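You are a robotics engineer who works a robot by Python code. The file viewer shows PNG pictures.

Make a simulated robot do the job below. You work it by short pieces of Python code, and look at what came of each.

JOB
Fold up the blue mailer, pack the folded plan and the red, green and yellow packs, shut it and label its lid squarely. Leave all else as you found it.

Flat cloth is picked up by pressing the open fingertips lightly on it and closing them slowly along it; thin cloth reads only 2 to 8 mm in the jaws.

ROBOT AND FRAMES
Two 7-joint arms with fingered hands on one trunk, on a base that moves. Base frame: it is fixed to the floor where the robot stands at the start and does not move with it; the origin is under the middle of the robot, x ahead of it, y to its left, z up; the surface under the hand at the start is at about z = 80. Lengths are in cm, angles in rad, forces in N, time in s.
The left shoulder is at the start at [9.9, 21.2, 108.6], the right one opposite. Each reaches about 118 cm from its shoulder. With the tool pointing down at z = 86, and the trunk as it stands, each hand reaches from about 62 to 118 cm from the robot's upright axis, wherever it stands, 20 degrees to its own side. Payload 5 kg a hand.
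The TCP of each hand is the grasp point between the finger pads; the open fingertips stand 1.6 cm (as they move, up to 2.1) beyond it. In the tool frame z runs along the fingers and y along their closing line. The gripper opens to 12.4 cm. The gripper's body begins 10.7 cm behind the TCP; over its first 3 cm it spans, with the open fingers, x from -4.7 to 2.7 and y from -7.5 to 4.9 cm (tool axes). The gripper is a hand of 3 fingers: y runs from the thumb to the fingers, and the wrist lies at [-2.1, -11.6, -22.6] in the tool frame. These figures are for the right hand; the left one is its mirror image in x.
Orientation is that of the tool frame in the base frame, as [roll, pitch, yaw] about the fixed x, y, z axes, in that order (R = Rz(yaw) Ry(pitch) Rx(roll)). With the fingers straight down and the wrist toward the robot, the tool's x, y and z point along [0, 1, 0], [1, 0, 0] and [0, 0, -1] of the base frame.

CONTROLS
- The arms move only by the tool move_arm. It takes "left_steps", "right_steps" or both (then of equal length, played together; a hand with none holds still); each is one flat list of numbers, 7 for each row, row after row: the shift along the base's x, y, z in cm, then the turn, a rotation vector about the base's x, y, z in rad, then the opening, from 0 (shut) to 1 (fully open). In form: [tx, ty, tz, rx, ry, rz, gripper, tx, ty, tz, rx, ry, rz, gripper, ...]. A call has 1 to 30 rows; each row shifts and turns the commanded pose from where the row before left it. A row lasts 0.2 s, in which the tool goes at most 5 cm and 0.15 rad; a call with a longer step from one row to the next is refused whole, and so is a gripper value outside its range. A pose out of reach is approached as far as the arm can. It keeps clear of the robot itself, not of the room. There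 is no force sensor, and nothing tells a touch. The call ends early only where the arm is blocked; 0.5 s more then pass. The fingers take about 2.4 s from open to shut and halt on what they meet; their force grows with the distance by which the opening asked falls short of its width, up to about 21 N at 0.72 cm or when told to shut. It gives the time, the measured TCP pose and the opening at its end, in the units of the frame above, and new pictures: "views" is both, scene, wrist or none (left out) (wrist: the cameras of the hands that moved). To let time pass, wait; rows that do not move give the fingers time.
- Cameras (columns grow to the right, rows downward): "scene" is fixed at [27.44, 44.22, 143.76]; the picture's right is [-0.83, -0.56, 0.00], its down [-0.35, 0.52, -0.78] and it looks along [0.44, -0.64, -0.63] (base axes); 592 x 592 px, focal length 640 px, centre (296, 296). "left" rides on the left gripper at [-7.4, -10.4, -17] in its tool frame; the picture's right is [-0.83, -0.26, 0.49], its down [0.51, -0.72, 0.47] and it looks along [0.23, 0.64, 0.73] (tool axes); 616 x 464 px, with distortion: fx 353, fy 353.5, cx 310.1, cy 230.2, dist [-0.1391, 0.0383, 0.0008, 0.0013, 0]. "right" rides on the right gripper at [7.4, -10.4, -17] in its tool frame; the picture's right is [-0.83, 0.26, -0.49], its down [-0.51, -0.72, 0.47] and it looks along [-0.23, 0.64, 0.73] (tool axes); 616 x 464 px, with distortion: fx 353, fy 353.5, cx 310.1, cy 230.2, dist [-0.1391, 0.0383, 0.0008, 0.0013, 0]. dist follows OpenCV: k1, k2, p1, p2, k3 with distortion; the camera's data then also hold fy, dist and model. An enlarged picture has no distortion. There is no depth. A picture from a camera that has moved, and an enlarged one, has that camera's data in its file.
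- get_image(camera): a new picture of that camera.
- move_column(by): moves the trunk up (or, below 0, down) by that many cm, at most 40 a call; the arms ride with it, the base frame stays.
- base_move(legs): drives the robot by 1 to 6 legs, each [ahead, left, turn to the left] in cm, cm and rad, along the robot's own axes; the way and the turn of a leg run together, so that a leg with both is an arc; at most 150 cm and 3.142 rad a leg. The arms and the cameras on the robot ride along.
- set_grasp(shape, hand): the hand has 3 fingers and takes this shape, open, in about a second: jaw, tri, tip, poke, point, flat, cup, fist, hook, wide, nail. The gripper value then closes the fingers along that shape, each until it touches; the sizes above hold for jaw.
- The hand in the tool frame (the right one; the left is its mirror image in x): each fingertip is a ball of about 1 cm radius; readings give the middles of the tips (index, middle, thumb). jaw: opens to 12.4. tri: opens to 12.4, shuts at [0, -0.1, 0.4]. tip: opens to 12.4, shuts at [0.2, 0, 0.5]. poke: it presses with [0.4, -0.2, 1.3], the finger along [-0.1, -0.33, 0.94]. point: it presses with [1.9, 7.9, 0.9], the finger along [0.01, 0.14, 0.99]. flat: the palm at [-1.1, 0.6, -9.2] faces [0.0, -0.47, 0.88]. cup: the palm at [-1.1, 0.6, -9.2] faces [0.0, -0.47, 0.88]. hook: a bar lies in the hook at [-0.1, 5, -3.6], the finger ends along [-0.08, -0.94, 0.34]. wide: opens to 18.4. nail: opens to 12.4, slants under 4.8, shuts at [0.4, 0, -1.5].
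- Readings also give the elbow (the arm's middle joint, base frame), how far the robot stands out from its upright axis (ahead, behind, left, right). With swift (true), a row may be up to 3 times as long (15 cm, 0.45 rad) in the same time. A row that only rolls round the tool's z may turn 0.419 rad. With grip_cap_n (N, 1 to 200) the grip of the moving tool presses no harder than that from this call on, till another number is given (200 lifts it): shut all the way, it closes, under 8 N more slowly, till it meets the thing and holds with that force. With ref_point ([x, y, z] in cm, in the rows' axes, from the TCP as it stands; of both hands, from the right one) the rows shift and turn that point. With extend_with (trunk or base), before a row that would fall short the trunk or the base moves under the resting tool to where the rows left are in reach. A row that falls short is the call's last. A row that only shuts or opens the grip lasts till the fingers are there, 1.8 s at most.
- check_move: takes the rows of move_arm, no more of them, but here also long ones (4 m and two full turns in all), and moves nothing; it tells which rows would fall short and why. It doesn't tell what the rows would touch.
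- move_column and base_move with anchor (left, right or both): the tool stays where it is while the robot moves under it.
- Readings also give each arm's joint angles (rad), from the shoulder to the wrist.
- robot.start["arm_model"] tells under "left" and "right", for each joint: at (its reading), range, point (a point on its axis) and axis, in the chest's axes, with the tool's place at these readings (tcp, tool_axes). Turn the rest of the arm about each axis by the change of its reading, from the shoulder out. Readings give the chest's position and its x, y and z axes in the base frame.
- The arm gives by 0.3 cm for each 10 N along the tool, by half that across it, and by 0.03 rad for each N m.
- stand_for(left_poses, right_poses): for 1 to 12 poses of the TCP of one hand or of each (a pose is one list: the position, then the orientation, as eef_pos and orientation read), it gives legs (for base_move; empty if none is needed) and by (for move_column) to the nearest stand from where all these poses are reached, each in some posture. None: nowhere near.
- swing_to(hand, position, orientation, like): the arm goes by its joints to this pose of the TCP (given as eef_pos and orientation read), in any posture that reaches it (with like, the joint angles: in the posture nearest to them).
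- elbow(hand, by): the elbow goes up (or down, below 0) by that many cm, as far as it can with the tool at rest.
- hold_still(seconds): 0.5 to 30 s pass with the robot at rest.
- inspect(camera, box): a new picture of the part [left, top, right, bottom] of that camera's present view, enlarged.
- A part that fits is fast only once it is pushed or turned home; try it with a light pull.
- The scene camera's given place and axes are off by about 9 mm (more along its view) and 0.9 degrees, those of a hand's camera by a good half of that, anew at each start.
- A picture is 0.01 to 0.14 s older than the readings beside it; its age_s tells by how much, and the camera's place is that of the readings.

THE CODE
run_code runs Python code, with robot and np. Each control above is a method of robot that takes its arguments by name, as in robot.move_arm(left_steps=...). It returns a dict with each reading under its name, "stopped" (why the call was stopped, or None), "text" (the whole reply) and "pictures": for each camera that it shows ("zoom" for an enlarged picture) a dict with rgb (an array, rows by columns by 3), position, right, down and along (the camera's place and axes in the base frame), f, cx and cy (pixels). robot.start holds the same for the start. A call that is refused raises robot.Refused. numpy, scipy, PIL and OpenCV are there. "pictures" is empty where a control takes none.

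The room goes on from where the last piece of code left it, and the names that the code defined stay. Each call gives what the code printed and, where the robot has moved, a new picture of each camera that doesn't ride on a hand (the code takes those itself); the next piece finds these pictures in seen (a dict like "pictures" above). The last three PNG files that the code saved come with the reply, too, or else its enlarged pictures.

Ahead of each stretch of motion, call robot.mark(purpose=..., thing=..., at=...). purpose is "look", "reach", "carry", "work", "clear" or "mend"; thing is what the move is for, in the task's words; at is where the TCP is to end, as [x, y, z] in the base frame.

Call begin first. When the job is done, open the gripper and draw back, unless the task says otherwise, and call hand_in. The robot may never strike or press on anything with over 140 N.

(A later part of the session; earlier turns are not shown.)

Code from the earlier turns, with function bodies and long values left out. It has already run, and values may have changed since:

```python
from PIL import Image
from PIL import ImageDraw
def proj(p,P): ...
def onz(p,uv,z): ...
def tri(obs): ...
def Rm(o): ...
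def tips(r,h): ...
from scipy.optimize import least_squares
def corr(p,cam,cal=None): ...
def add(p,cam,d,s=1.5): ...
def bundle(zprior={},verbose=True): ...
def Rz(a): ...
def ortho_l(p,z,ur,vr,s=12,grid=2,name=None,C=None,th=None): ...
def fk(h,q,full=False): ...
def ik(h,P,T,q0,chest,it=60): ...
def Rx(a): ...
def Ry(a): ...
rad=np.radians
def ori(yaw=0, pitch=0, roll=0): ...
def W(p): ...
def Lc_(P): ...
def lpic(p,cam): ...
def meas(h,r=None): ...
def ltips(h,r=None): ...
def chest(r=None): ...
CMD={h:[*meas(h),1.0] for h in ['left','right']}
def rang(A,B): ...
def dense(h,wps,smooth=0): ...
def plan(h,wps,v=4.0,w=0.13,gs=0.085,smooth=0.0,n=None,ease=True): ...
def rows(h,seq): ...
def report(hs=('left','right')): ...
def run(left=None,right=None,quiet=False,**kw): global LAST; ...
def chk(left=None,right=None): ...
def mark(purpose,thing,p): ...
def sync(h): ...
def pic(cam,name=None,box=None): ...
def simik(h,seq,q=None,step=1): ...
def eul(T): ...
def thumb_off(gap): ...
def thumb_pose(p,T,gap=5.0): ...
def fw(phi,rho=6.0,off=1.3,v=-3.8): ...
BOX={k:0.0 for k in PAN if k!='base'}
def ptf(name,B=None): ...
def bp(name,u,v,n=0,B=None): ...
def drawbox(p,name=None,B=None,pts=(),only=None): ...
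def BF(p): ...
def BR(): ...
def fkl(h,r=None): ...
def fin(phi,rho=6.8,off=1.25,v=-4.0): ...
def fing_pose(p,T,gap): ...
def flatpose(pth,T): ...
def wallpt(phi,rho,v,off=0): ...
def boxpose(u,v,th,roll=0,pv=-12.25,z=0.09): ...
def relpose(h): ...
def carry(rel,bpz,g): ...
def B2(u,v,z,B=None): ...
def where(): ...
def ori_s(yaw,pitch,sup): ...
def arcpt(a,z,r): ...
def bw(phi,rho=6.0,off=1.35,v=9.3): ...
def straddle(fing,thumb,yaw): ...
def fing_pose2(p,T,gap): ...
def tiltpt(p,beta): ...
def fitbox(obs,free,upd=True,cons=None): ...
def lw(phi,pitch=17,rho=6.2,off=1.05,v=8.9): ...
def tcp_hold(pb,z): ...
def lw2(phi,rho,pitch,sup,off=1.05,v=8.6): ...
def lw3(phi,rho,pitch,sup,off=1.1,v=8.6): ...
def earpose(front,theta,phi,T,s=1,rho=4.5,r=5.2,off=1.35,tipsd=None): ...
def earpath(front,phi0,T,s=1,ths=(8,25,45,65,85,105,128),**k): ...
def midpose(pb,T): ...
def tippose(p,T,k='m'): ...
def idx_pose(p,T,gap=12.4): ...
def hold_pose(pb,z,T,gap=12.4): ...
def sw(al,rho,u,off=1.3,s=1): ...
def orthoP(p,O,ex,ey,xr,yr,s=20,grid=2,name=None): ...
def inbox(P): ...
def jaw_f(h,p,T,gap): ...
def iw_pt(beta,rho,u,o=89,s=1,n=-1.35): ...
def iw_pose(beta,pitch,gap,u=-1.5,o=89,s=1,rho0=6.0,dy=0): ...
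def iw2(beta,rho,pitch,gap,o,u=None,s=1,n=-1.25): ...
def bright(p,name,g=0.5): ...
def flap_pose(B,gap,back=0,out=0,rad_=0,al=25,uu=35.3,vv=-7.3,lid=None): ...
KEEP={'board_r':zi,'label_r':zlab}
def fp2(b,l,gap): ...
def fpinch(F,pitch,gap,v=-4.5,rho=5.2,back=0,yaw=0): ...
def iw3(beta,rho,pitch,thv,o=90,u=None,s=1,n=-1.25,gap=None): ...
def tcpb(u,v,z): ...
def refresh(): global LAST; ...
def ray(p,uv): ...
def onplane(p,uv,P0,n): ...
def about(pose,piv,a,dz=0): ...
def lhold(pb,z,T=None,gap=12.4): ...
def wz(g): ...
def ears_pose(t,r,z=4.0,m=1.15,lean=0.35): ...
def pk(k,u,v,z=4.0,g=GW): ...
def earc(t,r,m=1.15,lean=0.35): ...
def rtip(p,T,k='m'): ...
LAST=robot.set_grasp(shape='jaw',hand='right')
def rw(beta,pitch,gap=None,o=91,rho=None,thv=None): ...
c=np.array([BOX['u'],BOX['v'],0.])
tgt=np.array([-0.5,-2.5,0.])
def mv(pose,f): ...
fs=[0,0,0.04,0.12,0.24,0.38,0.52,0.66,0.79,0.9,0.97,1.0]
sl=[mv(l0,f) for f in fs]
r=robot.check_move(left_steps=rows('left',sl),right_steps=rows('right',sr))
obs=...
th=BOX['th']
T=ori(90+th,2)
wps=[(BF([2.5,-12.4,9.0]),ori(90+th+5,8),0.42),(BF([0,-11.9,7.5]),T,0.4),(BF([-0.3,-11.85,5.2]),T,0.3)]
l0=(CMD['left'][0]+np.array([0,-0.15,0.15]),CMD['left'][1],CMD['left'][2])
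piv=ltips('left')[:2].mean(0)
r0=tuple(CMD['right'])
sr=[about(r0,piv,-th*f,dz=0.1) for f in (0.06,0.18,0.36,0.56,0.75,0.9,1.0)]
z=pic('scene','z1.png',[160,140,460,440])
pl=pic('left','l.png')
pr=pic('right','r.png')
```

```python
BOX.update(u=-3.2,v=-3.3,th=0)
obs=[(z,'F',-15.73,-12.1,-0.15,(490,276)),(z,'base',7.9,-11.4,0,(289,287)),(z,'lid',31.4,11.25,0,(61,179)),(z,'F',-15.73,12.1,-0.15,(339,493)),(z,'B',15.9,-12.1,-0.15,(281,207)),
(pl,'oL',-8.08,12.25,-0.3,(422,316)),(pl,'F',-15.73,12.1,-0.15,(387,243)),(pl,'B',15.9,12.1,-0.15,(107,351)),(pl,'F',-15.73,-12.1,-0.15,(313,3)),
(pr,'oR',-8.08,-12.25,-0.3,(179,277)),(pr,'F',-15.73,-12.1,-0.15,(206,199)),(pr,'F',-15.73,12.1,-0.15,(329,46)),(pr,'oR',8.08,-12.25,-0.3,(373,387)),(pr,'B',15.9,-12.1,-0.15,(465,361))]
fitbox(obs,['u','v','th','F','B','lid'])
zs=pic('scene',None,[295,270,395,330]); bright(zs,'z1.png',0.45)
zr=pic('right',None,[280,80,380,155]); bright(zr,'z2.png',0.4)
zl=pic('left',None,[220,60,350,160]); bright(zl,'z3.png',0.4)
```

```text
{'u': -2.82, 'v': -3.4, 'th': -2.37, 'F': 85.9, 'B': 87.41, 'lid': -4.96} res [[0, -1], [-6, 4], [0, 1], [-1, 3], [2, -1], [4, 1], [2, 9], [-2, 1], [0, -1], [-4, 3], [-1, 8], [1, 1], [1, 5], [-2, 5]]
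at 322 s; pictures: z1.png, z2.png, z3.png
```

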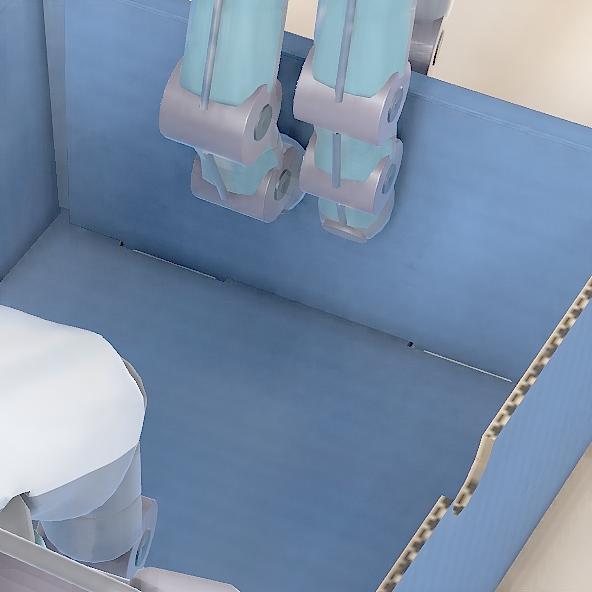

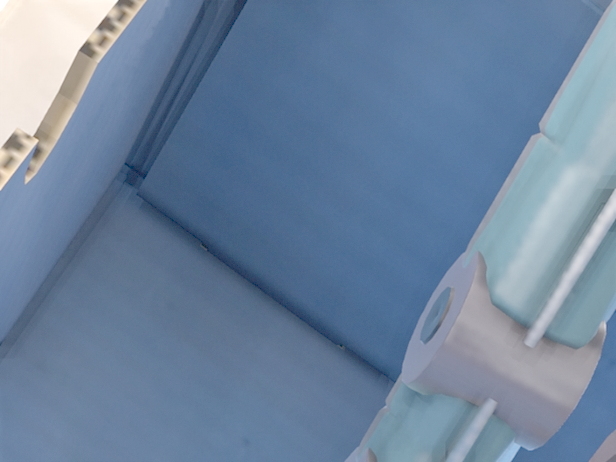

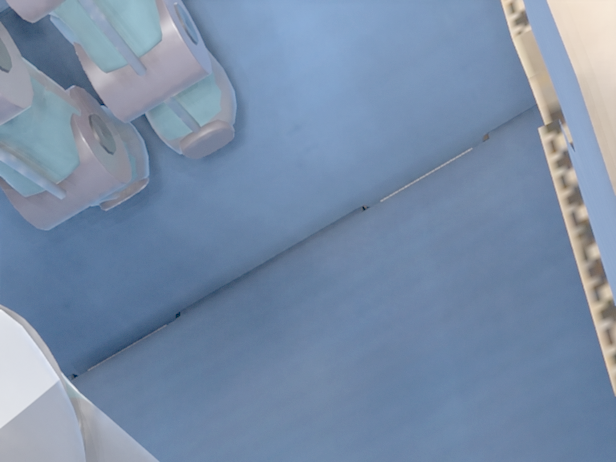

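```python
th=BOX['th']; print(inbox(ltips('right')).round(2))
p0=CMD['right'][0]; T0=CMD['right'][1]
sr=[(p0-np.array([0,0,0.15]),T0,g_) for g_ in (0.13,0.22,0.3)]
CM=CMD['right']; CMD['right']=list(sr[-1])
TP=ori(90+th,12)
sr+=plan('right',[jaw_f('right',BF([-0.2,-9.0,8]),ori(90+th,4),4.6),jaw_f('right',BF([0,-9.4,10.3]),ori(90+th,8),5),jaw_f('right',BF([0,-11.5,10.6]),TP,5),jaw_f('right',BF([0,-11.55,9.5]),TP,5)],v=2.0,w=0.1,smooth=0.5)
CMD['right']=CM
mark('work','right inner wall of the blue mailer',sr[-1][0])
run(None,sr)
z=pic('scene','z1.png',[160,140,460,440]); pl=pic('left','l.png'); pr=pic('right','r.png')
zs=pic('scene',None,[295,240,395,340]); bright(zs,'z1.png',0.45)
```

```text
[[ -1.18 -10.99   4.87]
 [  1.18 -10.91   5.  ]
 [ -0.32 -13.32   4.98]]
right tcp [ -3.82 -18.59   9.29] err [-0.03 -0.2  -0.03] rot [-0.003  0.003 -0.001] gap 4.87 tips [[-4.62, -15.12, 9.41], [-2.04, -15.14, 9.47], [-3.96, -21.93, 8.29]] q [2.084, 0.991, -1.4, 1.674, 2.203, -1.117, -0.993]
at 328 s; pictures: scene, l.png, r.png, z1.png
```

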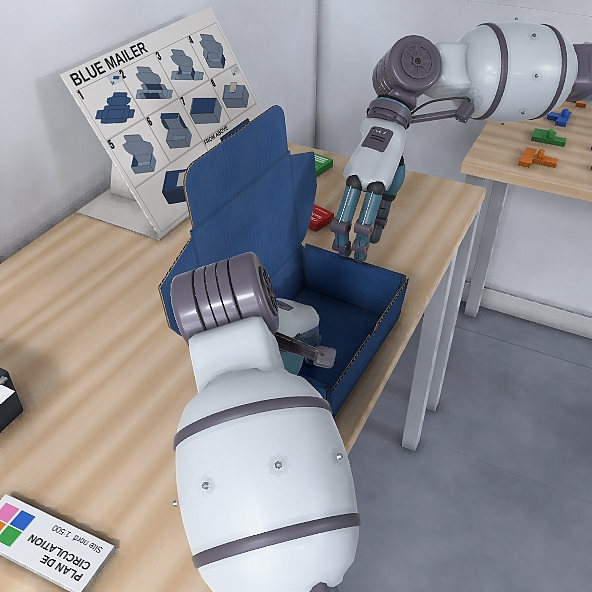

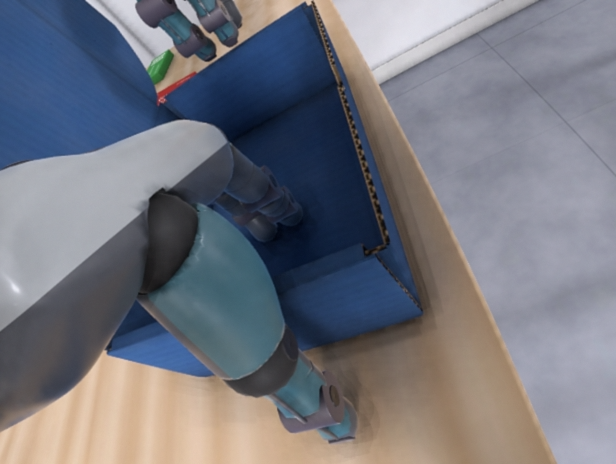

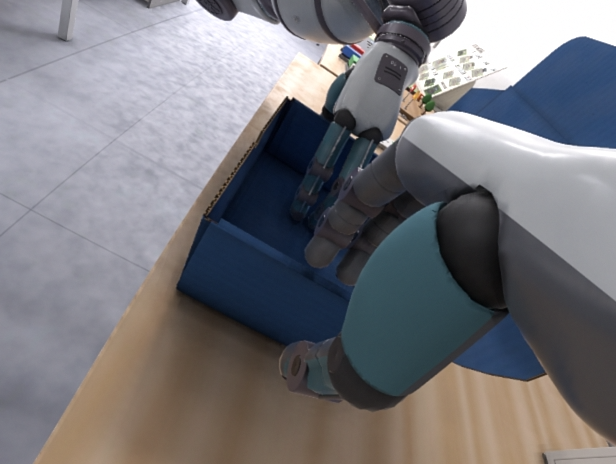

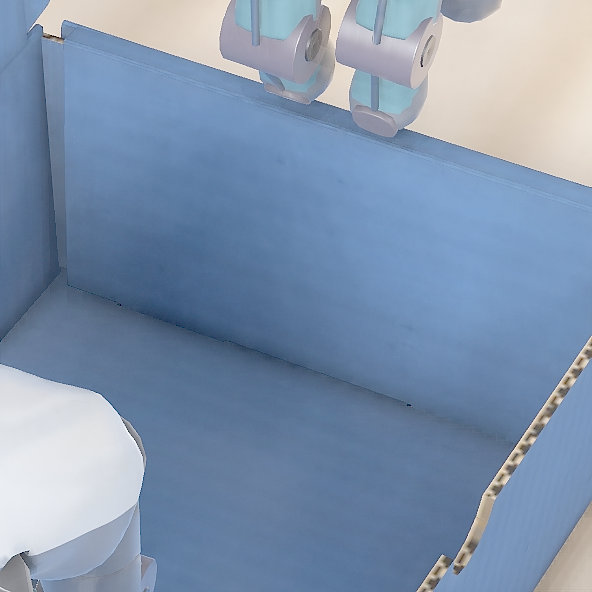

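```python
Image.fromarray(KEEP['red_r']['rgb']).save('z1.png'); Image.fromarray(KEEP['green_r']['rgb']).save('z2.png')
zp=pic('scene','z3.png',[0,462,130,592]); KEEP['plan_s']=zp
```

```text
at 330 s; pictures: z1.png, z2.png, z3.png
```

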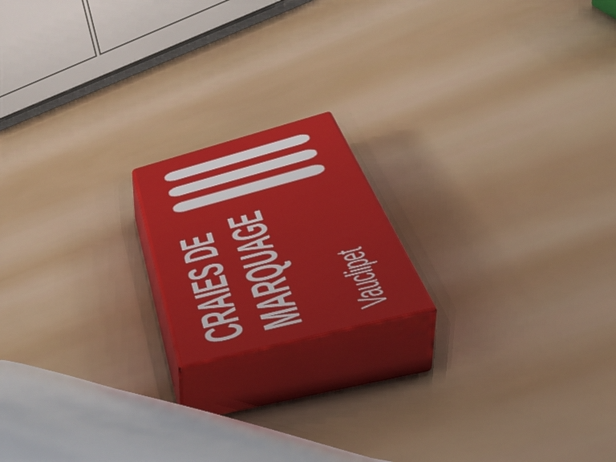

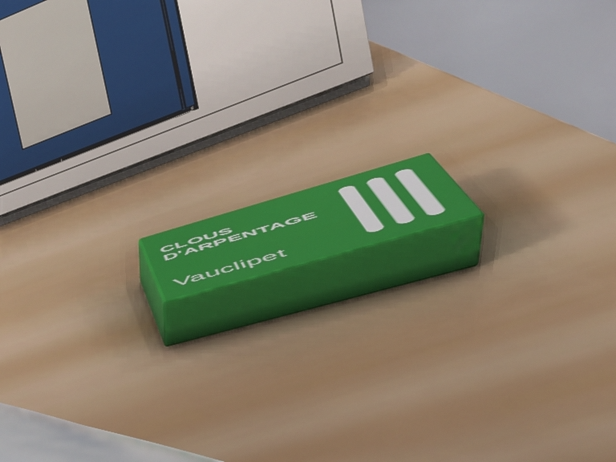

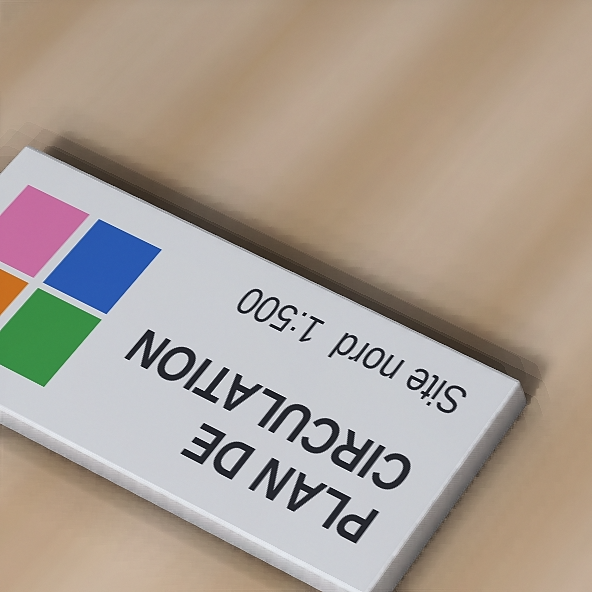

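```python
ZT=-0.2
def cub(x,sx,sy,top):
    cu,cv,a,L,Wd,H=x[:6]; z0=x[6] if len(x)>6 else ZT
    return np.array([cu,cv,z0+H*top])+Rz(rad(a))@np.array([sx*L/2,sy*Wd/2,0])
def fitcub(obs,x0,fixdims=None):
    def f(x):
        r=np.concatenate([proj(p,cub(x,sx,sy,t))-uv for p,sx,sy,t,uv in obs])
        return np.r_[r,(x[3:6]-fixdims)*100] if fixdims is not None else r
    s=least_squares(f,np.array(x0,float),loss='soft_l1',f_scale=3); print(s.x.round(2),np.round(s.fun[:2*len(obs)]).astype(int).reshape(-1,2).tolist()); return s.x
def drawcub(p,x,name,pts=()):
    I=Image.fromarray(p['rgb'].copy()); D=ImageDraw.Draw(I); cs=[(1,1),(1,-1),(-1,-1),(-1,1)]
    for i in range(4):
        a,b=cs[i],cs[(i+1)%4]
        for A,B in ((cub(x,*a,1),cub(x,*b,1)),(cub(x,*a,0),cub(x,*b,0)),(cub(x,*a,0),cub(x,*a,1))):
            D.line([tuple(q) for q in proj(p,np.linspace(A,B,6))],fill=(0,255,255))
    for P in pts:
        uv=proj(p,P); rr=p['f']/((np.array(P)-p['position'])@p['along']); D.ellipse([uv[0]-rr,uv[1]-rr,uv[0]+rr,uv[1]+rr],outline=(255,0,0))
    I.save(name)
R_=KEEP['red_r']; G_=KEEP['green_r']
RED=fitcub([(R_,1,1,1,(133,169)),(R_,1,-1,1,(331,111)),(R_,-1,-1,1,(437,308)),(R_,-1,1,1,(179,368)),(R_,-1,-1,0,(432,370))],[16,-35,-15,10,6,2])
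GRN=fitcub([(G_,-1,1,1,(139,240)),(G_,1,1,1,(430,152)),(G_,1,-1,1,(484,214)),(G_,-1,-1,1,(165,302)),(G_,-1,-1,0,(166,347)),(G_,1,-1,0,(479,264)),(G_,-1,1,0,(140,283))],[21,-51,-110,10,5,2])
PLN=fitcub([(zp,1,-1,1,(25,146)),(zp,-1,-1,1,(518,381)),(zp,-1,-1,0,(526,399)),(zp,-1,1,1,(366,597))],[10,36,0,14.5,7,1.2])
zs=pic('scene',None,[290,140,390,240]); drawcub(zs,RED,'z1.png'); drawcub(zs,GRN,'z2.png'); drawcub(zp,PLN,'z3.png')
```

```text
[ 15.68 -34.97 -16.03  12.18   5.07   1.53] [[-1, 0], [0, 1], [1, 2], [0, -2], [-1, 0]]
[ 20.91 -50.94 -99.96   8.12   4.94   1.56] [[-1, 0], [-1, 2], [2, 0], [0, -1], [0, -1], [0, 1], [0, 0]]
[10.2  36.06  2.4  14.81  5.46  0.8 ] [[0, 0], [2, 0], [0, 0], [-1, -1]]
at 332 s; pictures: z1.png, z2.png, z3.png
```

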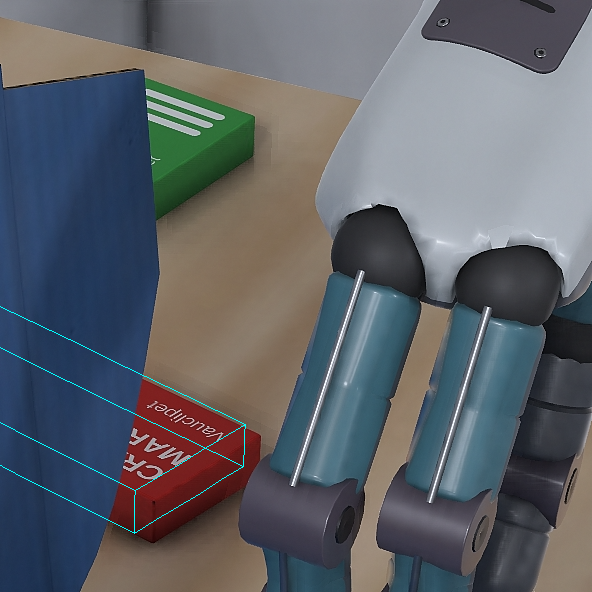

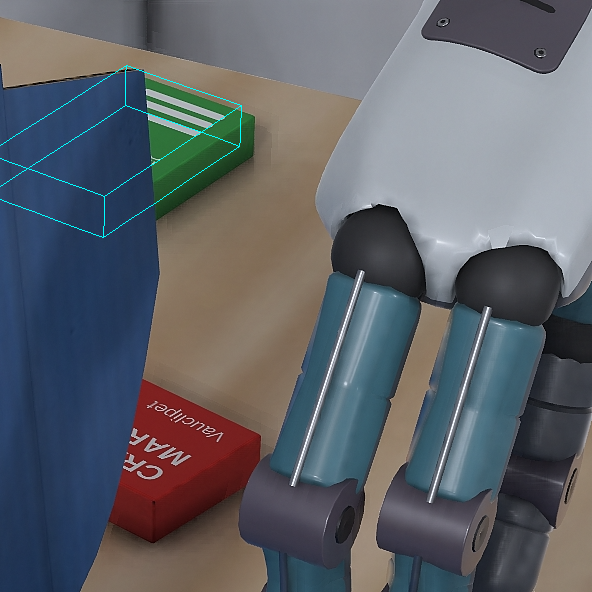

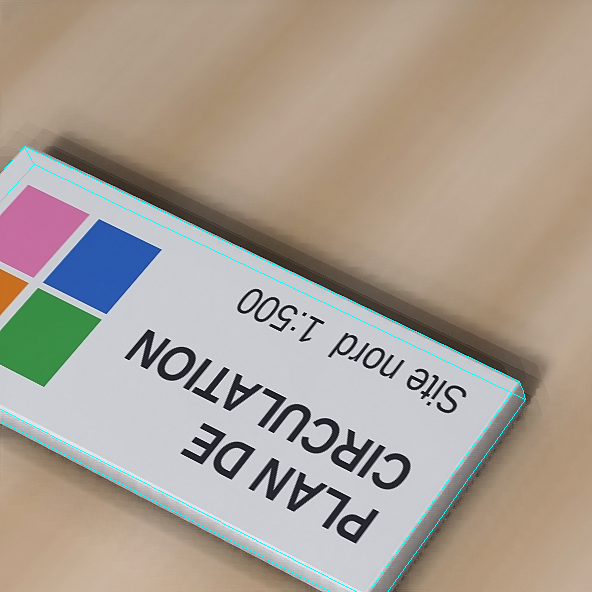

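```python
TPl=ori(-90+PLN[2],0); TRd=ori(90+RED[2],0)
pl0=CMD['left'][0]; Tl0=CMD['left'][1]
sl=plan('left',[(pl0+np.array([0,0,9.8]),Tl0,1.0),(np.array([-2.5,23,12.5]),ori(-86,0),0.85),(np.array([PLN[0]-1,PLN[1]-1,10]),TPl,0.68),(np.array([PLN[0],PLN[1],6]),TPl,0.66)],v=4,smooth=1.0)
pr0=CMD['right'][0]
sr=plan('right',[(pr0+np.array([0,-3,2.5]),CMD['right'][1],0.45),(np.array([-1,-31,12]),ori(82,4),0.55),(np.array([RED[0]-1.3,RED[1],10]),TRd,0.64),(np.array([RED[0]-0.4,RED[1],7]),TRd,0.64)],v=4,smooth=1.0,n=len(sl))
print(len(sl)); simik('left',sl,step=5); simik('right',sr,step=5)
r=robot.check_move(left_steps=rows('left',sl),right_steps=rows('right',sr)); print(r['text'][:60])
if 'every row is in reach' in r['text']:
    mark('reach','folded plan',sl[-1][0])
    run(sl,sr)
    pl=pic('left','l.png'); pr=pic('right','r.png'); z=pic('scene','z1.png',[160,140,460,440])
```

```text
14
0 [-3.9  6.8  2.8] [ 1.69  0.65 -0.92  1.74  1.52 -1.4  -0.52] 0.0 0.0 elbow [-32.  48.  11.]
5 [-3.  16.8 12.1] [ 1.93  0.85 -1.06  1.69  1.82 -1.4  -0.68] 0.0 0.0 elbow [-35.  55.  21.]
10 [ 6.1 31.9 10.7] [ 1.98  0.84 -1.08  1.24  1.91 -1.55 -1.11] 0.0 0.0 elbow [-34.  55.  23.]
13 [10.2 36.1  6. ] [ 1.97  0.76 -1.09  1.01  1.88 -1.58 -1.29] 0.0 0.0 elbow [-32.  52.  22.]
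0 [ -3.8 -19.1   9.9] [ 1.92  0.97 -1.16  1.67  2.1  -1.21 -0.94] 0.0 0.0 elbow [-39. -59.  22.]
5 [ -0.2 -30.2  11.8] [ 1.84  0.96 -0.94  1.51  1.93 -1.46 -0.92] 0.0 0.0 elbow [-39. -59.  20.]
10 [ 11.5 -34.2  10.3] [ 1.98  0.77 -1.02  1.08  1.82 -1.5  -1.04] 0.0 0.0 elbow [-32. -52.  22.]
13 [ 15.3 -35.    7. ] [ 1.98  0.68 -1.02  0.9   1.76 -1.5  -1.12] 0.0 0.0 elbow [-29. -49.  22.]
every row is in reach
left fingertips at the last pose, as n
left tcp [10.16 35.88  5.97] err [-0.04 -0.18 -0.03] rot [-0.003  0.001  0.   ] gap 8.27 tips [[9.55, 30.85, 5.48], [12.01, 30.89, 5.54], [9.98, 41.04, 5.57]] q [1.81, 0.663, -0.675, 1.014, 1.588, -1.752, -1.257]
right tcp [ 15.27 -35.06   7.1 ] err [-0.01 -0.09  0.1 ] rot [-0.003  0.003  0.003] gap 7.81 tips [[15.74, -30.1, 6.72], [18.12, -30.85, 6.54], [13.83, -39.91, 6.84]] q [2.166, 0.73, -1.45, 0.899, 2.079, -1.361, -1.176]
at 338 s; pictures: scene, l.png, r.png, z1.png
```

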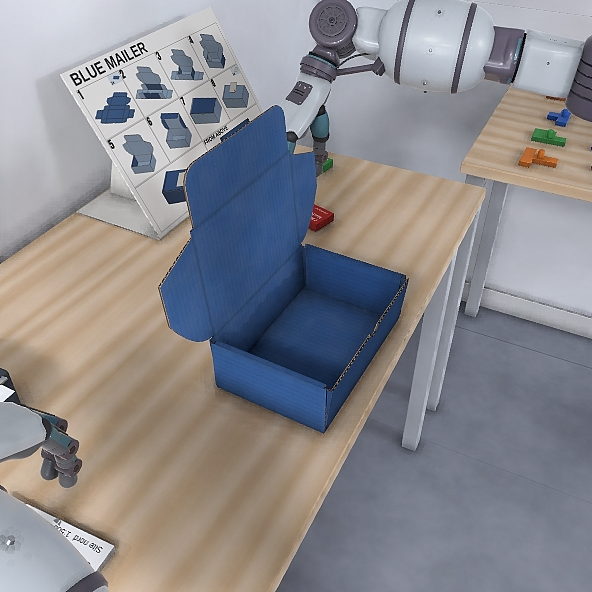

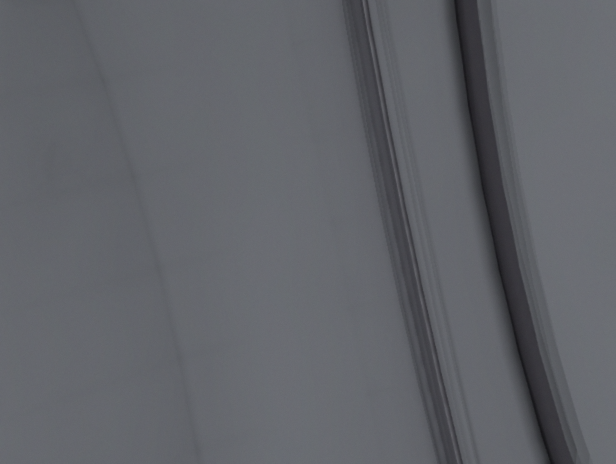

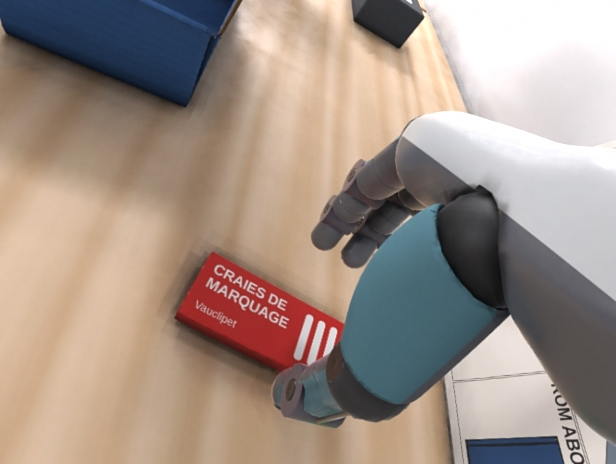

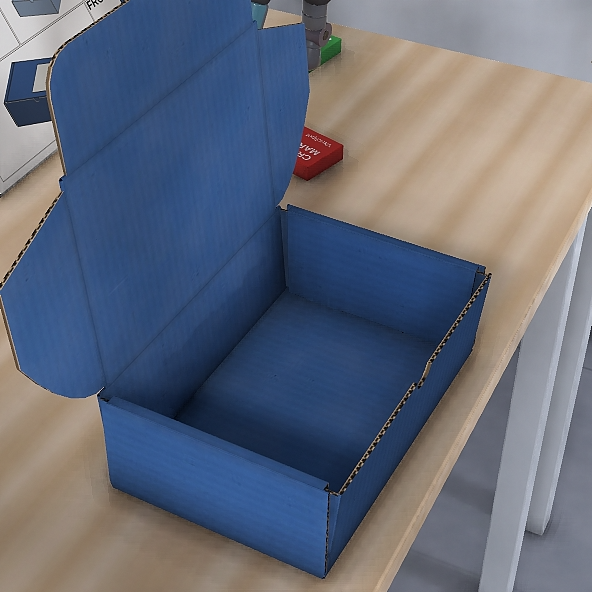

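```python
zs=pic('scene',None,[0,420,172,592]); drawcub(zs,PLN,'z1.png',pts=ltips('left'))
obs=[(z,'F',-15.73,-12.1,-0.15,(490,275)),(z,'base',7.9,-11.4,0,(288,288)),(z,'lid',31.4,11.25,0,(61,179)),(z,'F',-15.73,12.1,-0.15,(340,493)),(z,'B',15.9,-12.1,-0.15,(281,206)),(z,'oL',-8.08,12.25,-0.3,(325,578)),(z,'oL',8.08,12.25,-0.3,(112,486)),(z,'oL',8.08,20.1,-0.3,(98,397)),(z,'oL',-8.08,20.1,-0.3,(329,492)),(z,'B',15.9,12.1,-0.15,(101,390)),
(pr,'oR',8.08,-12.25,-0.3,(185,107)),(pr,'oR',-8.08,-12.25,-0.3,(6,33))]
fitbox(obs,['u','v','th','F','B','lid'])
zr=pic('right',None,[160,230,360,380]); drawcub(zr,RED,'z2.png'); drawbox(z,'z3.png')
```

```text
{'u': -2.7, 'v': -3.58, 'th': -2.32, 'F': 85.25, 'B': 86.72, 'lid': -3.83} res [[1, -2], [-6, 2], [0, -1], [-1, 1], [1, -2], [-1, -1], [-1, -3], [4, 2], [0, 0], [-1, 4], [2, 2], [-5, -2]]
at 338 s; pictures: z1.png, z2.png, z3.png
```

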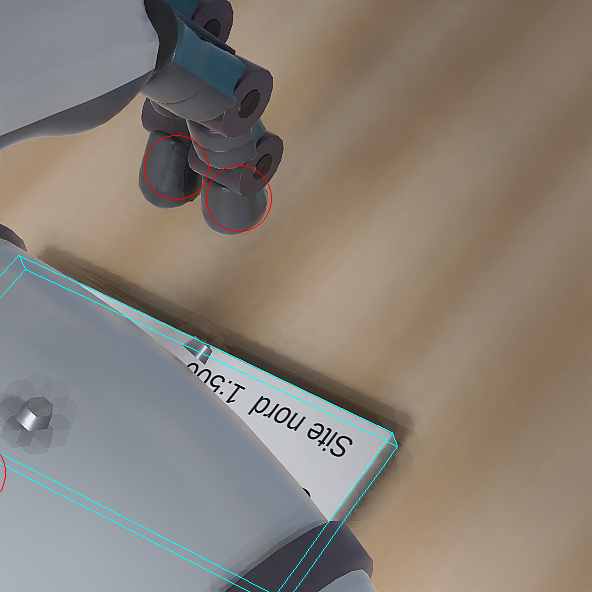

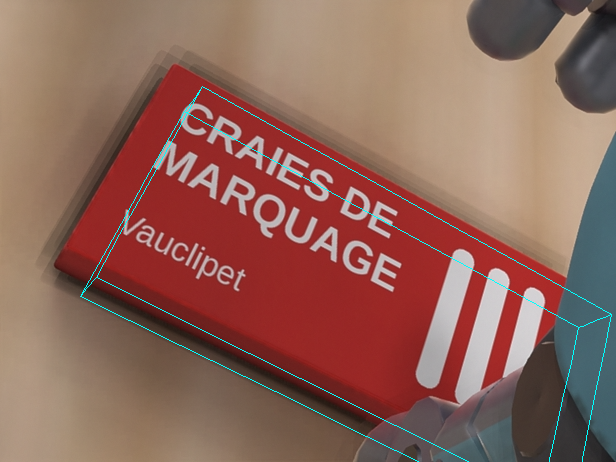

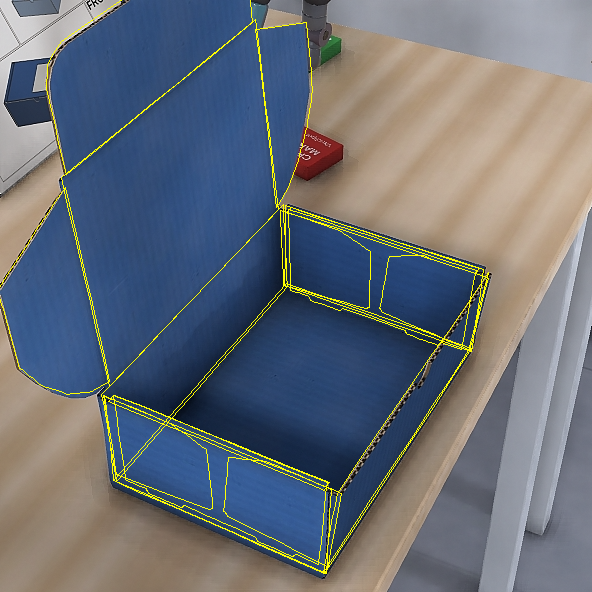

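```python
gp=np.array([PLN[0]-0.1,PLN[1]+0.3,1.35])
sl=plan('left',[(gp+np.array([0,0,1.0]),TPl,0.62)],v=2.0)+[(gp+np.array([0,0,0.35]),TPl,0.62),(gp,TPl,0.62)]
mark('reach','folded plan',gp)
run(sl)
run([(gp,TPl,0.0)],grip_cap_n=12)
print(LAST['left_fingertips'])
zs=pic('scene','z1.png',[0,420,172,592])
```

```text
left tcp [10.05 36.22  1.52] err [-0.06 -0.13  0.17] rot [-0.001 -0.002  0.002] gap 7.9 tips [[9.49, 31.41, 1.06], [11.84, 31.49, 1.05], [9.85, 41.19, 1.18]] q [1.751, 0.665, -0.667, 1.014, 1.576, -1.712, -1.295]
left tcp [ 9.91 36.15  1.55] err [-0.19 -0.21  0.2 ] rot [-0.002 -0.     0.   ] gap 5.24 tips [[9.25, 32.66, 1.05], [11.59, 32.69, 1.12], [9.72, 39.65, 1.2]] q [1.751, 0.665, -0.668, 1.014, 1.576, -1.714, -1.293]
[[-0.81, 3.46, 0.5], [1.53, 3.53, 0.43], [-0.05, -3.51, 0.34]]
at 341 s; pictures: scene, z1.png
```

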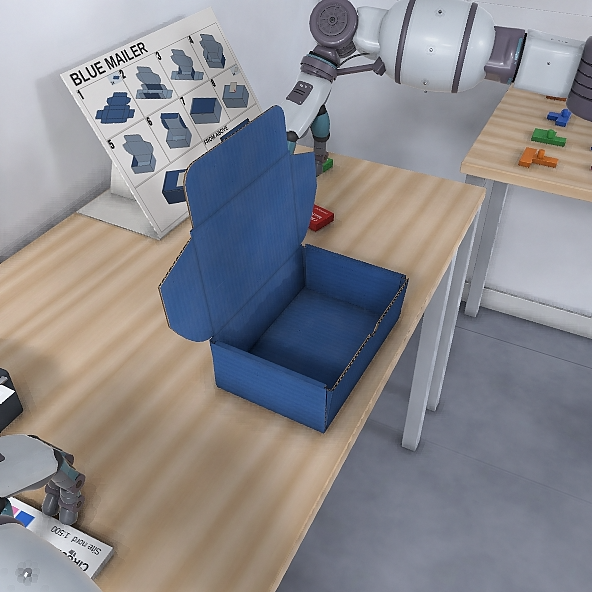

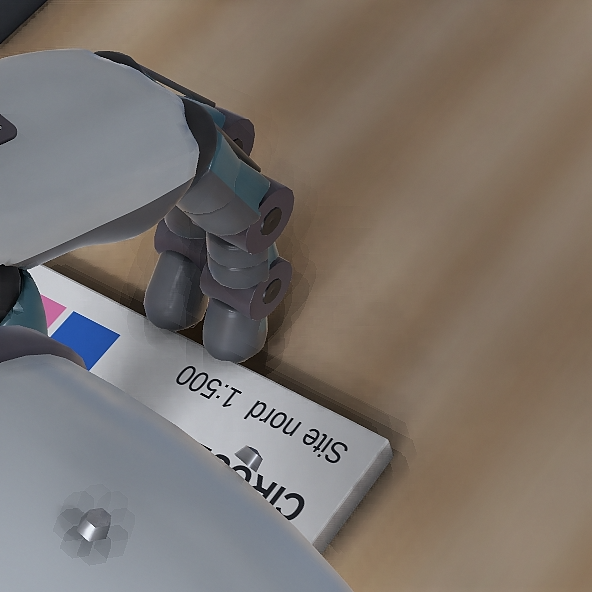

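```python
sl=[(gp+np.array([0,0,dz]),TPl,0.0) for dz in (0.5,1.1,2.0,3.2)]
mark('carry','folded plan',sl[-1][0])
run(sl)
zs=pic('scene','z1.png',[0,400,192,592])
```

```text
left tcp [ 9.99 36.18  4.56] err [-0.11 -0.18  0.01] rot [ 0.001 -0.002  0.   ] gap 3.57 tips [[9.23, 34.06, 4.23], [11.63, 33.65, 4.16], [9.78, 38.2, 4.46]] q [1.789, 0.67, -0.679, 1.021, 1.592, -1.737, -1.269]
at 343 s; pictures: scene, z1.png
```

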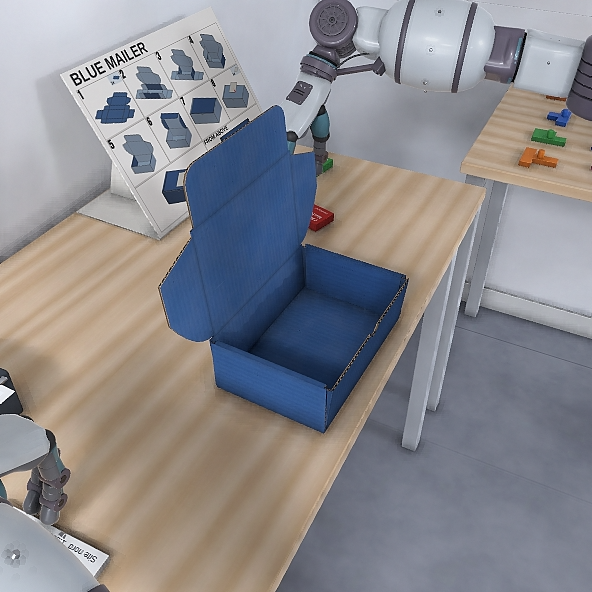

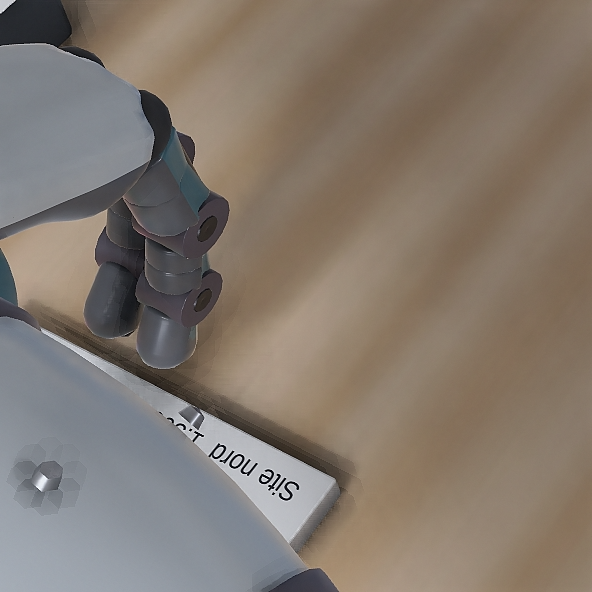

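```python
P1=onz(zs,(337,479),0.6); P2=onz(zs,(42,327),0.6); P3=onz(zs,(289,546),0.6); print(P1,P2,P3)
a=np.degrees(np.arctan2(*(P2-P1)[[1,0]])); print(a,np.degrees(np.arctan2(*(P3-P1)[[1,0]]))-90)
cpl=P1+Rz(rad(a))@np.array([PLN[3]/2,PLN[4]/2,0]); print(cpl)
PLN[:3]=cpl[0],cpl[1],a
drawcub(zs,PLN,'z1.png',pts=ltips('left'))
zz=pic('scene','z2.png',[80,535,125,580])
pl=pic('left','l.png')
```

```text
[ 2.6731709  34.09317687  0.6       ] [15.77058529 34.34007243  0.6       ] [ 2.56992414 36.61987297  0.6       ]
1.0799381826366625 2.339938868529913
[10.02445788 36.96115632  0.6       ]
at 343 s; pictures: z1.png, z2.png, l.png
```

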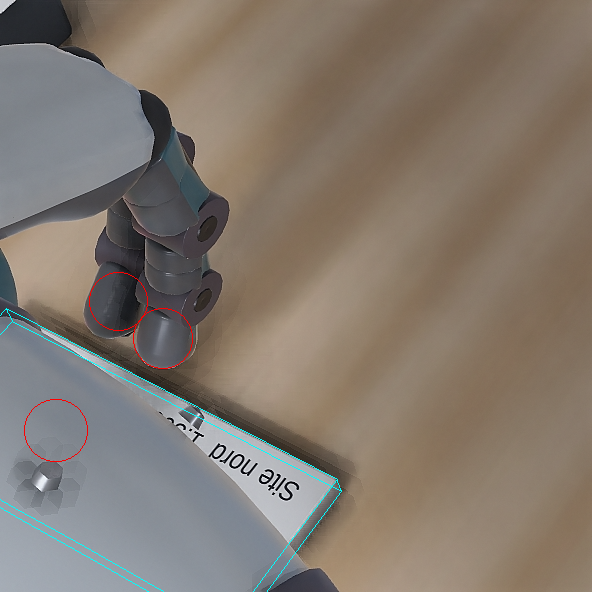

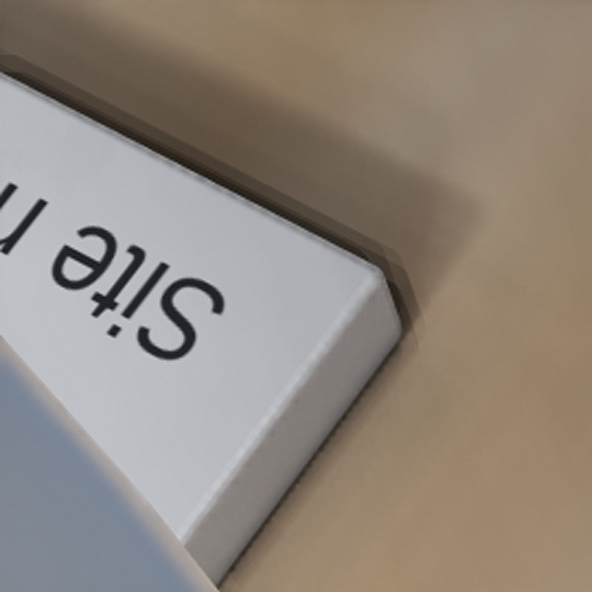

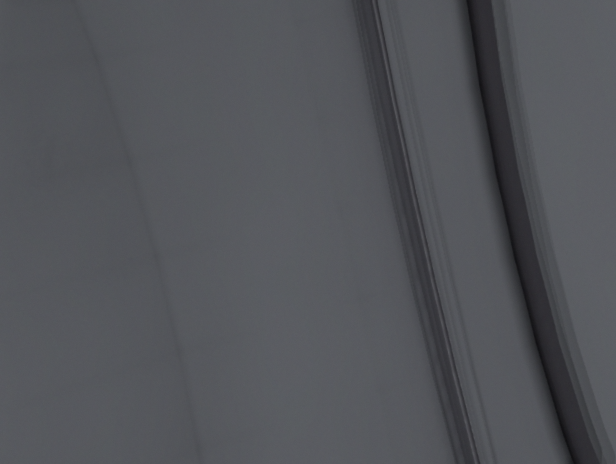

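```python
Pb=onz(zz,(402,332),ZT)
s=least_squares(lambda h:proj(zz,Pb+np.array([0,0,h[0]]))-np.array([383,268]),[0.8]); print(Pb,s.x,s.fun)
TPl=ori(-90+1.7,0); gp=np.array([PLN[0]-0.1,PLN[1]+0.35,1.3])
p0=CMD['left'][0]
sl=[(p0+(gp-p0)*np.array([f,f,0]),TPl,g_) for f,g_ in ((0.5,0.36),(1,0.44),(1,0.52))]+[(gp+np.array([0,0,dz]),TPl,0.54) for dz in (2.4,1.4,0.6,0.2,-0.15)]
mark('mend','folded plan',gp)
run(sl,grip_cap_n=4)
zs=pic('scene',None,[0,420,172,592]); drawcub(zs,PLN,'z1.png',pts=ltips('left'))
```

```text
[ 2.61774543 34.18024311 -0.2       ] [0.9708889] [-3.34770508  1.19112864]
left tcp [ 9.86 37.18  1.58] err [-0.07 -0.13  0.43] rot [-0.001 -0.002  0.001] gap 6.62 tips [[9.25, 32.86, 1.02], [11.6, 32.87, 1.21], [9.72, 41.6, 1.17]] q [1.754, 0.672, -0.672, 0.998, 1.581, -1.723, -1.323]
at 346 s; pictures: scene, z1.png
```

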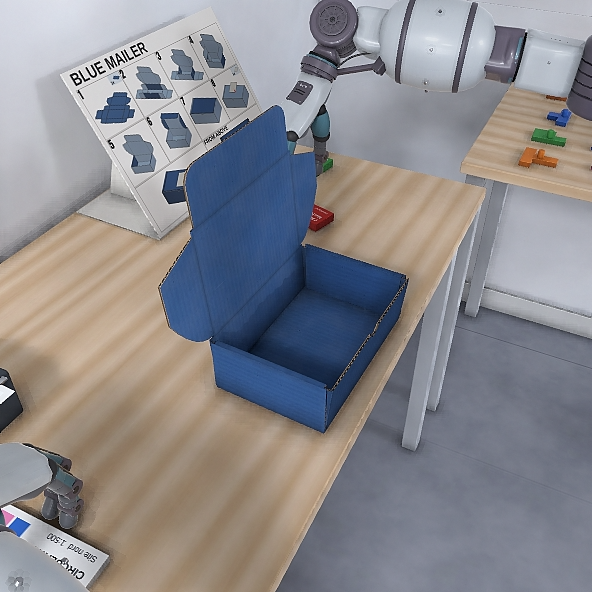

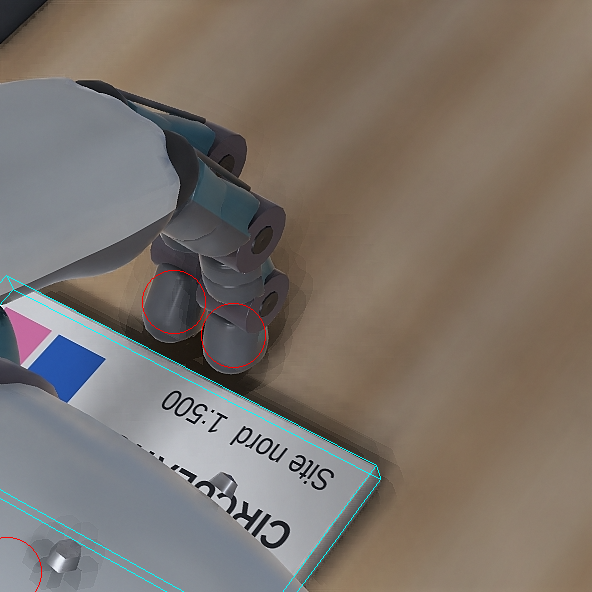

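```python
TPl=ori(-90+1.7,2.5); gp=np.array([PLN[0]-0.1,PLN[1]+0.3,1.55])
mark('mend','folded plan',gp)
run([(gp,TPl,0.54)],quiet=True)
run([(gp,TPl,0.0)],grip_cap_n=6); print(LAST['left_fingertips'])
run([(gp-np.array([0,0,0.25]),TPl,0.0)]*2); print(LAST['left_fingertips'])
zs=pic('scene','z1.png',[0,420,172,592])
```

```text
left tcp [ 9.76 37.06  1.75] err [-0.16 -0.2   0.2 ] rot [ 0.006 -0.002  0.001] gap 5.03 tips [[9.1, 33.78, 1.33], [11.46, 33.76, 1.54], [9.67, 40.79, 1.19]] q [1.749, 0.67, -0.654, 0.988, 1.604, -1.724, -1.332]
[[-0.76, 3.24, 0.54], [1.6, 3.34, 0.34], [0.02, -3.75, 0.42]]
left tcp [ 9.78 37.07  1.72] err [-0.14 -0.2   0.42] rot [ 0.005 -0.002  0.003] gap 4.94 tips [[9.17, 33.81, 1.33], [11.52, 33.78, 1.32], [9.61, 40.82, 1.25]] q [1.749, 0.67, -0.654, 0.983, 1.604, -1.723, -1.333]
[[-0.72, 3.22, 0.51], [1.63, 3.32, 0.53], [-0.05, -3.77, 0.32]]
at 348 s; pictures: scene, z1.png
```

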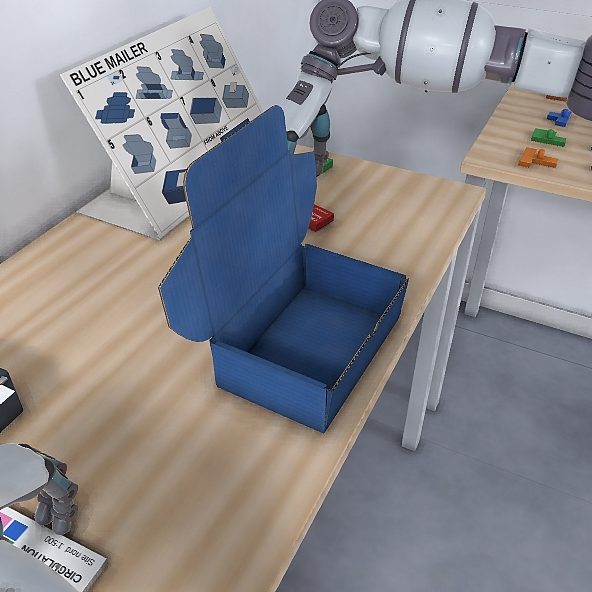

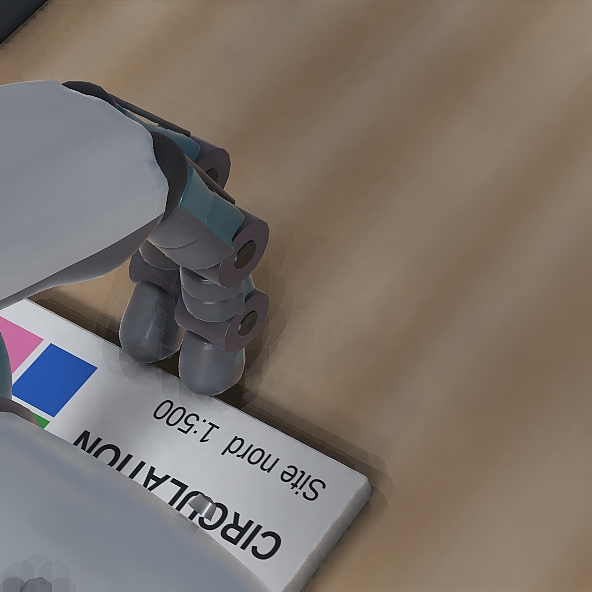

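```python
TPl=ori(-90+1.7,0.2)
mark('mend','folded plan',gp+np.array([0,0,1.2]))
run([(gp-np.array([0,0,0.3]),TPl,0.0),(gp-np.array([0,0,0.45]),TPl,0.0),(gp-np.array([0,0,0.45]),TPl,0.0)],grip_cap_n=4); print(LAST['left_fingertips'])
run([(gp+np.array([0,0,dz]),TPl,0.0) for dz in (-0.15,0.1,0.4,0.8,1.2)]); print(LAST['left_fingertips'])
zs=pic('scene','z1.png',[0,420,172,592])
```

```text
left tcp [ 9.83 37.02  1.4 ] err [-0.1  -0.24  0.3 ] rot [-0.005  0.003  0.002] gap 4.97 tips [[9.21, 33.77, 0.92], [11.51, 33.72, 0.95], [9.66, 40.78, 1.05]] q [1.754, 0.668, -0.668, 0.991, 1.585, -1.726, -1.321]
[[-0.72, 3.22, 0.51], [1.58, 3.35, 0.47], [-0.05, -3.77, 0.32]]
left tcp [ 9.83 37.05  2.79] err [-0.1  -0.21  0.04] rot [-0.     0.007  0.003] gap 4.08 tips [[9.09, 34.32, 2.29], [11.55, 34.26, 2.45], [9.73, 40.13, 2.41]] q [1.768, 0.668, -0.665, 0.998, 1.581, -1.742, -1.307]
[[-0.82, 2.7, 0.51], [1.63, 2.84, 0.34], [0.0, -3.08, 0.37]]
at 351 s; pictures: scene, z1.png
```

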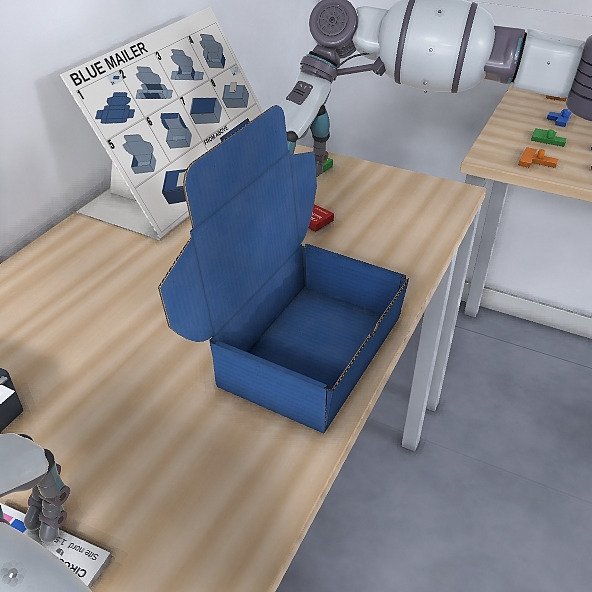

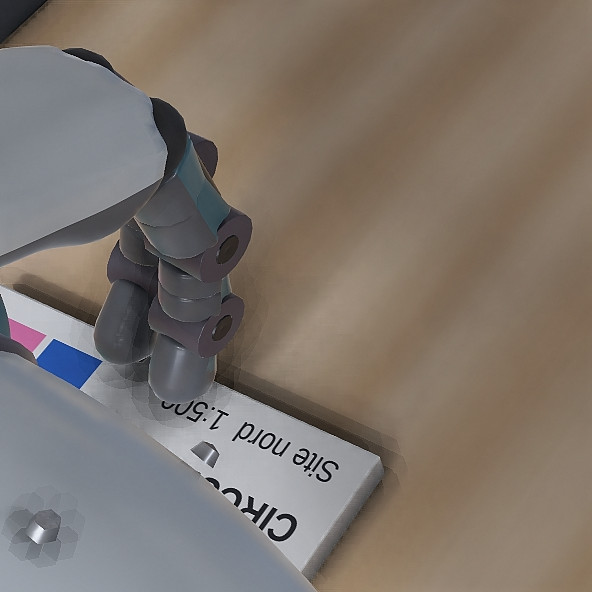

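```python
L2=KEEP['label_r2']; L1=KEEP['label_r']
sd=pic('scene','z2.png',[0,350,100,450])
zr=pic('right','z3.png',[335,0,445,83])
P1=onz(zs,(380,457),0.7); P2=onz(zs,(3,283),0.7); print(P1,P2,np.degrees(np.arctan2(*(P2-P1)[[1,0]])))
Image.fromarray(L2['rgb']).save('z1.png')
```

```text
[ 2.70223044 33.85250915  0.7       ] [17.3091882  34.65872689  0.7       ] 3.159182987255923
at 352 s; pictures: z2.png, z3.png, z1.png
```

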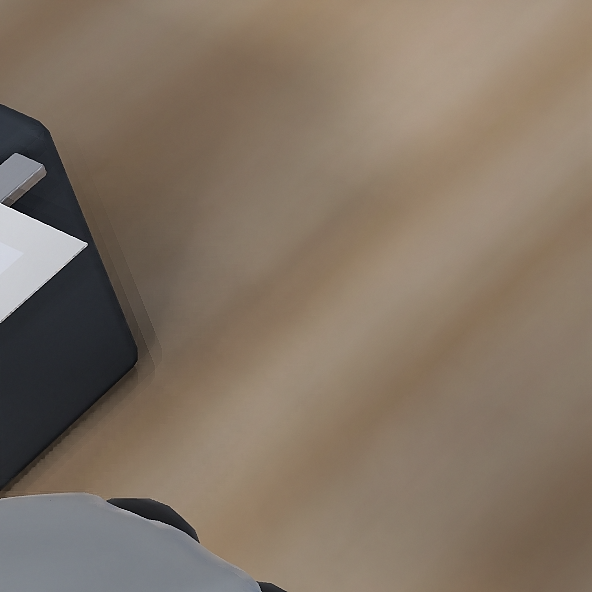

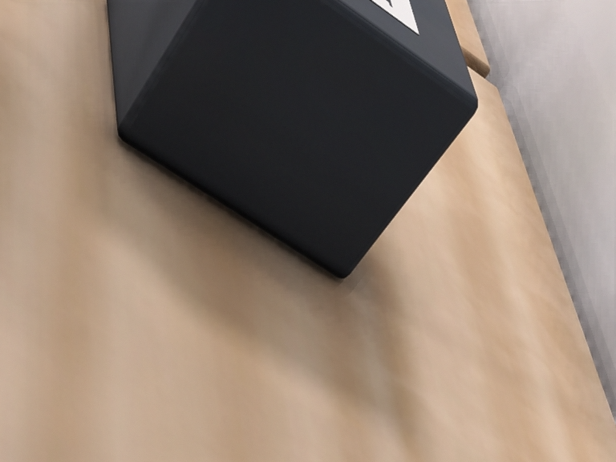

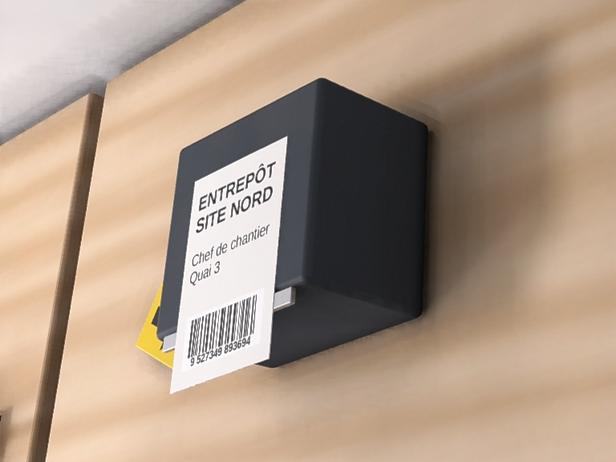

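```python
def tri2(obs):
    A=np.zeros((3,3)); b=np.zeros(3)
    for p,uv in obs:
        o,d=ray(p,uv); M=np.eye(3)-np.outer(d,d); A+=M; b+=M@o
    X=np.linalg.solve(A,b); return X,[np.round(proj(p,X)-uv).tolist() for p,uv in obs]
print('label near right',tri2([(L2,(271,359)),(sd,(88,244))]))
print('label far right',tri2([(L2,(287,136)),(zr,(419,34)),(L1,(280,183))]))
print('disp bottom near right',tri2([(L2,(422,316)),(sd,(138,362)),(zr,(119,135))]))
print('disp bottom far right',tri2([(L2,(429,125)),(zr,(344,279))]))
for h in (7.0,7.5,8.0):
    print(h,[onz(L2,q,h).round(1).tolist() for q in ((194,181),(287,136),(271,359),(170,392))])
print('yellow',[onz(L2,q,1.0).round(1).tolist() for q in ((136,346),(161,287),(172,366))])
```

```text
label near right (array([22.22375929, 25.31071158,  6.97423134]), [[-2.0, -3.0], [6.0, 4.0]])
label far right (array([33.09660078, 24.64187901,  7.58240209]), [[-0.0, -0.0], [0.0, 0.0], [-0.0, 1.0]])
disp bottom near right (array([25.46535955, 23.34836304, -0.23085459]), [[-5.0, -1.0], [5.0, -1.0], [-2.0, 5.0]])
disp bottom far right (array([35.59712885, 22.2727631 ,  0.42259988]), [[-0.0, -0.0], [-0.0, -0.0]])
7.0 [[33.5, 33.0, 7.0], [33.6, 25.4, 7.0], [22.1, 25.1, 7.0], [22.2, 32.8, 7.0]]
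7.5 [[33.1, 32.2, 7.5], [33.2, 24.7, 7.5], [21.8, 24.5, 7.5], [21.9, 32.0, 7.5]]
8.0 [[32.7, 31.4, 8.0], [32.7, 24.1, 8.0], [21.5, 23.8, 8.0], [21.6, 31.3, 8.0]]
yellow [[29.0, 46.2, 1.0], [32.2, 44.4, 1.0], [26.8, 42.2, 1.0]]
at 352 s; pictures: none, as the robot has not moved
```

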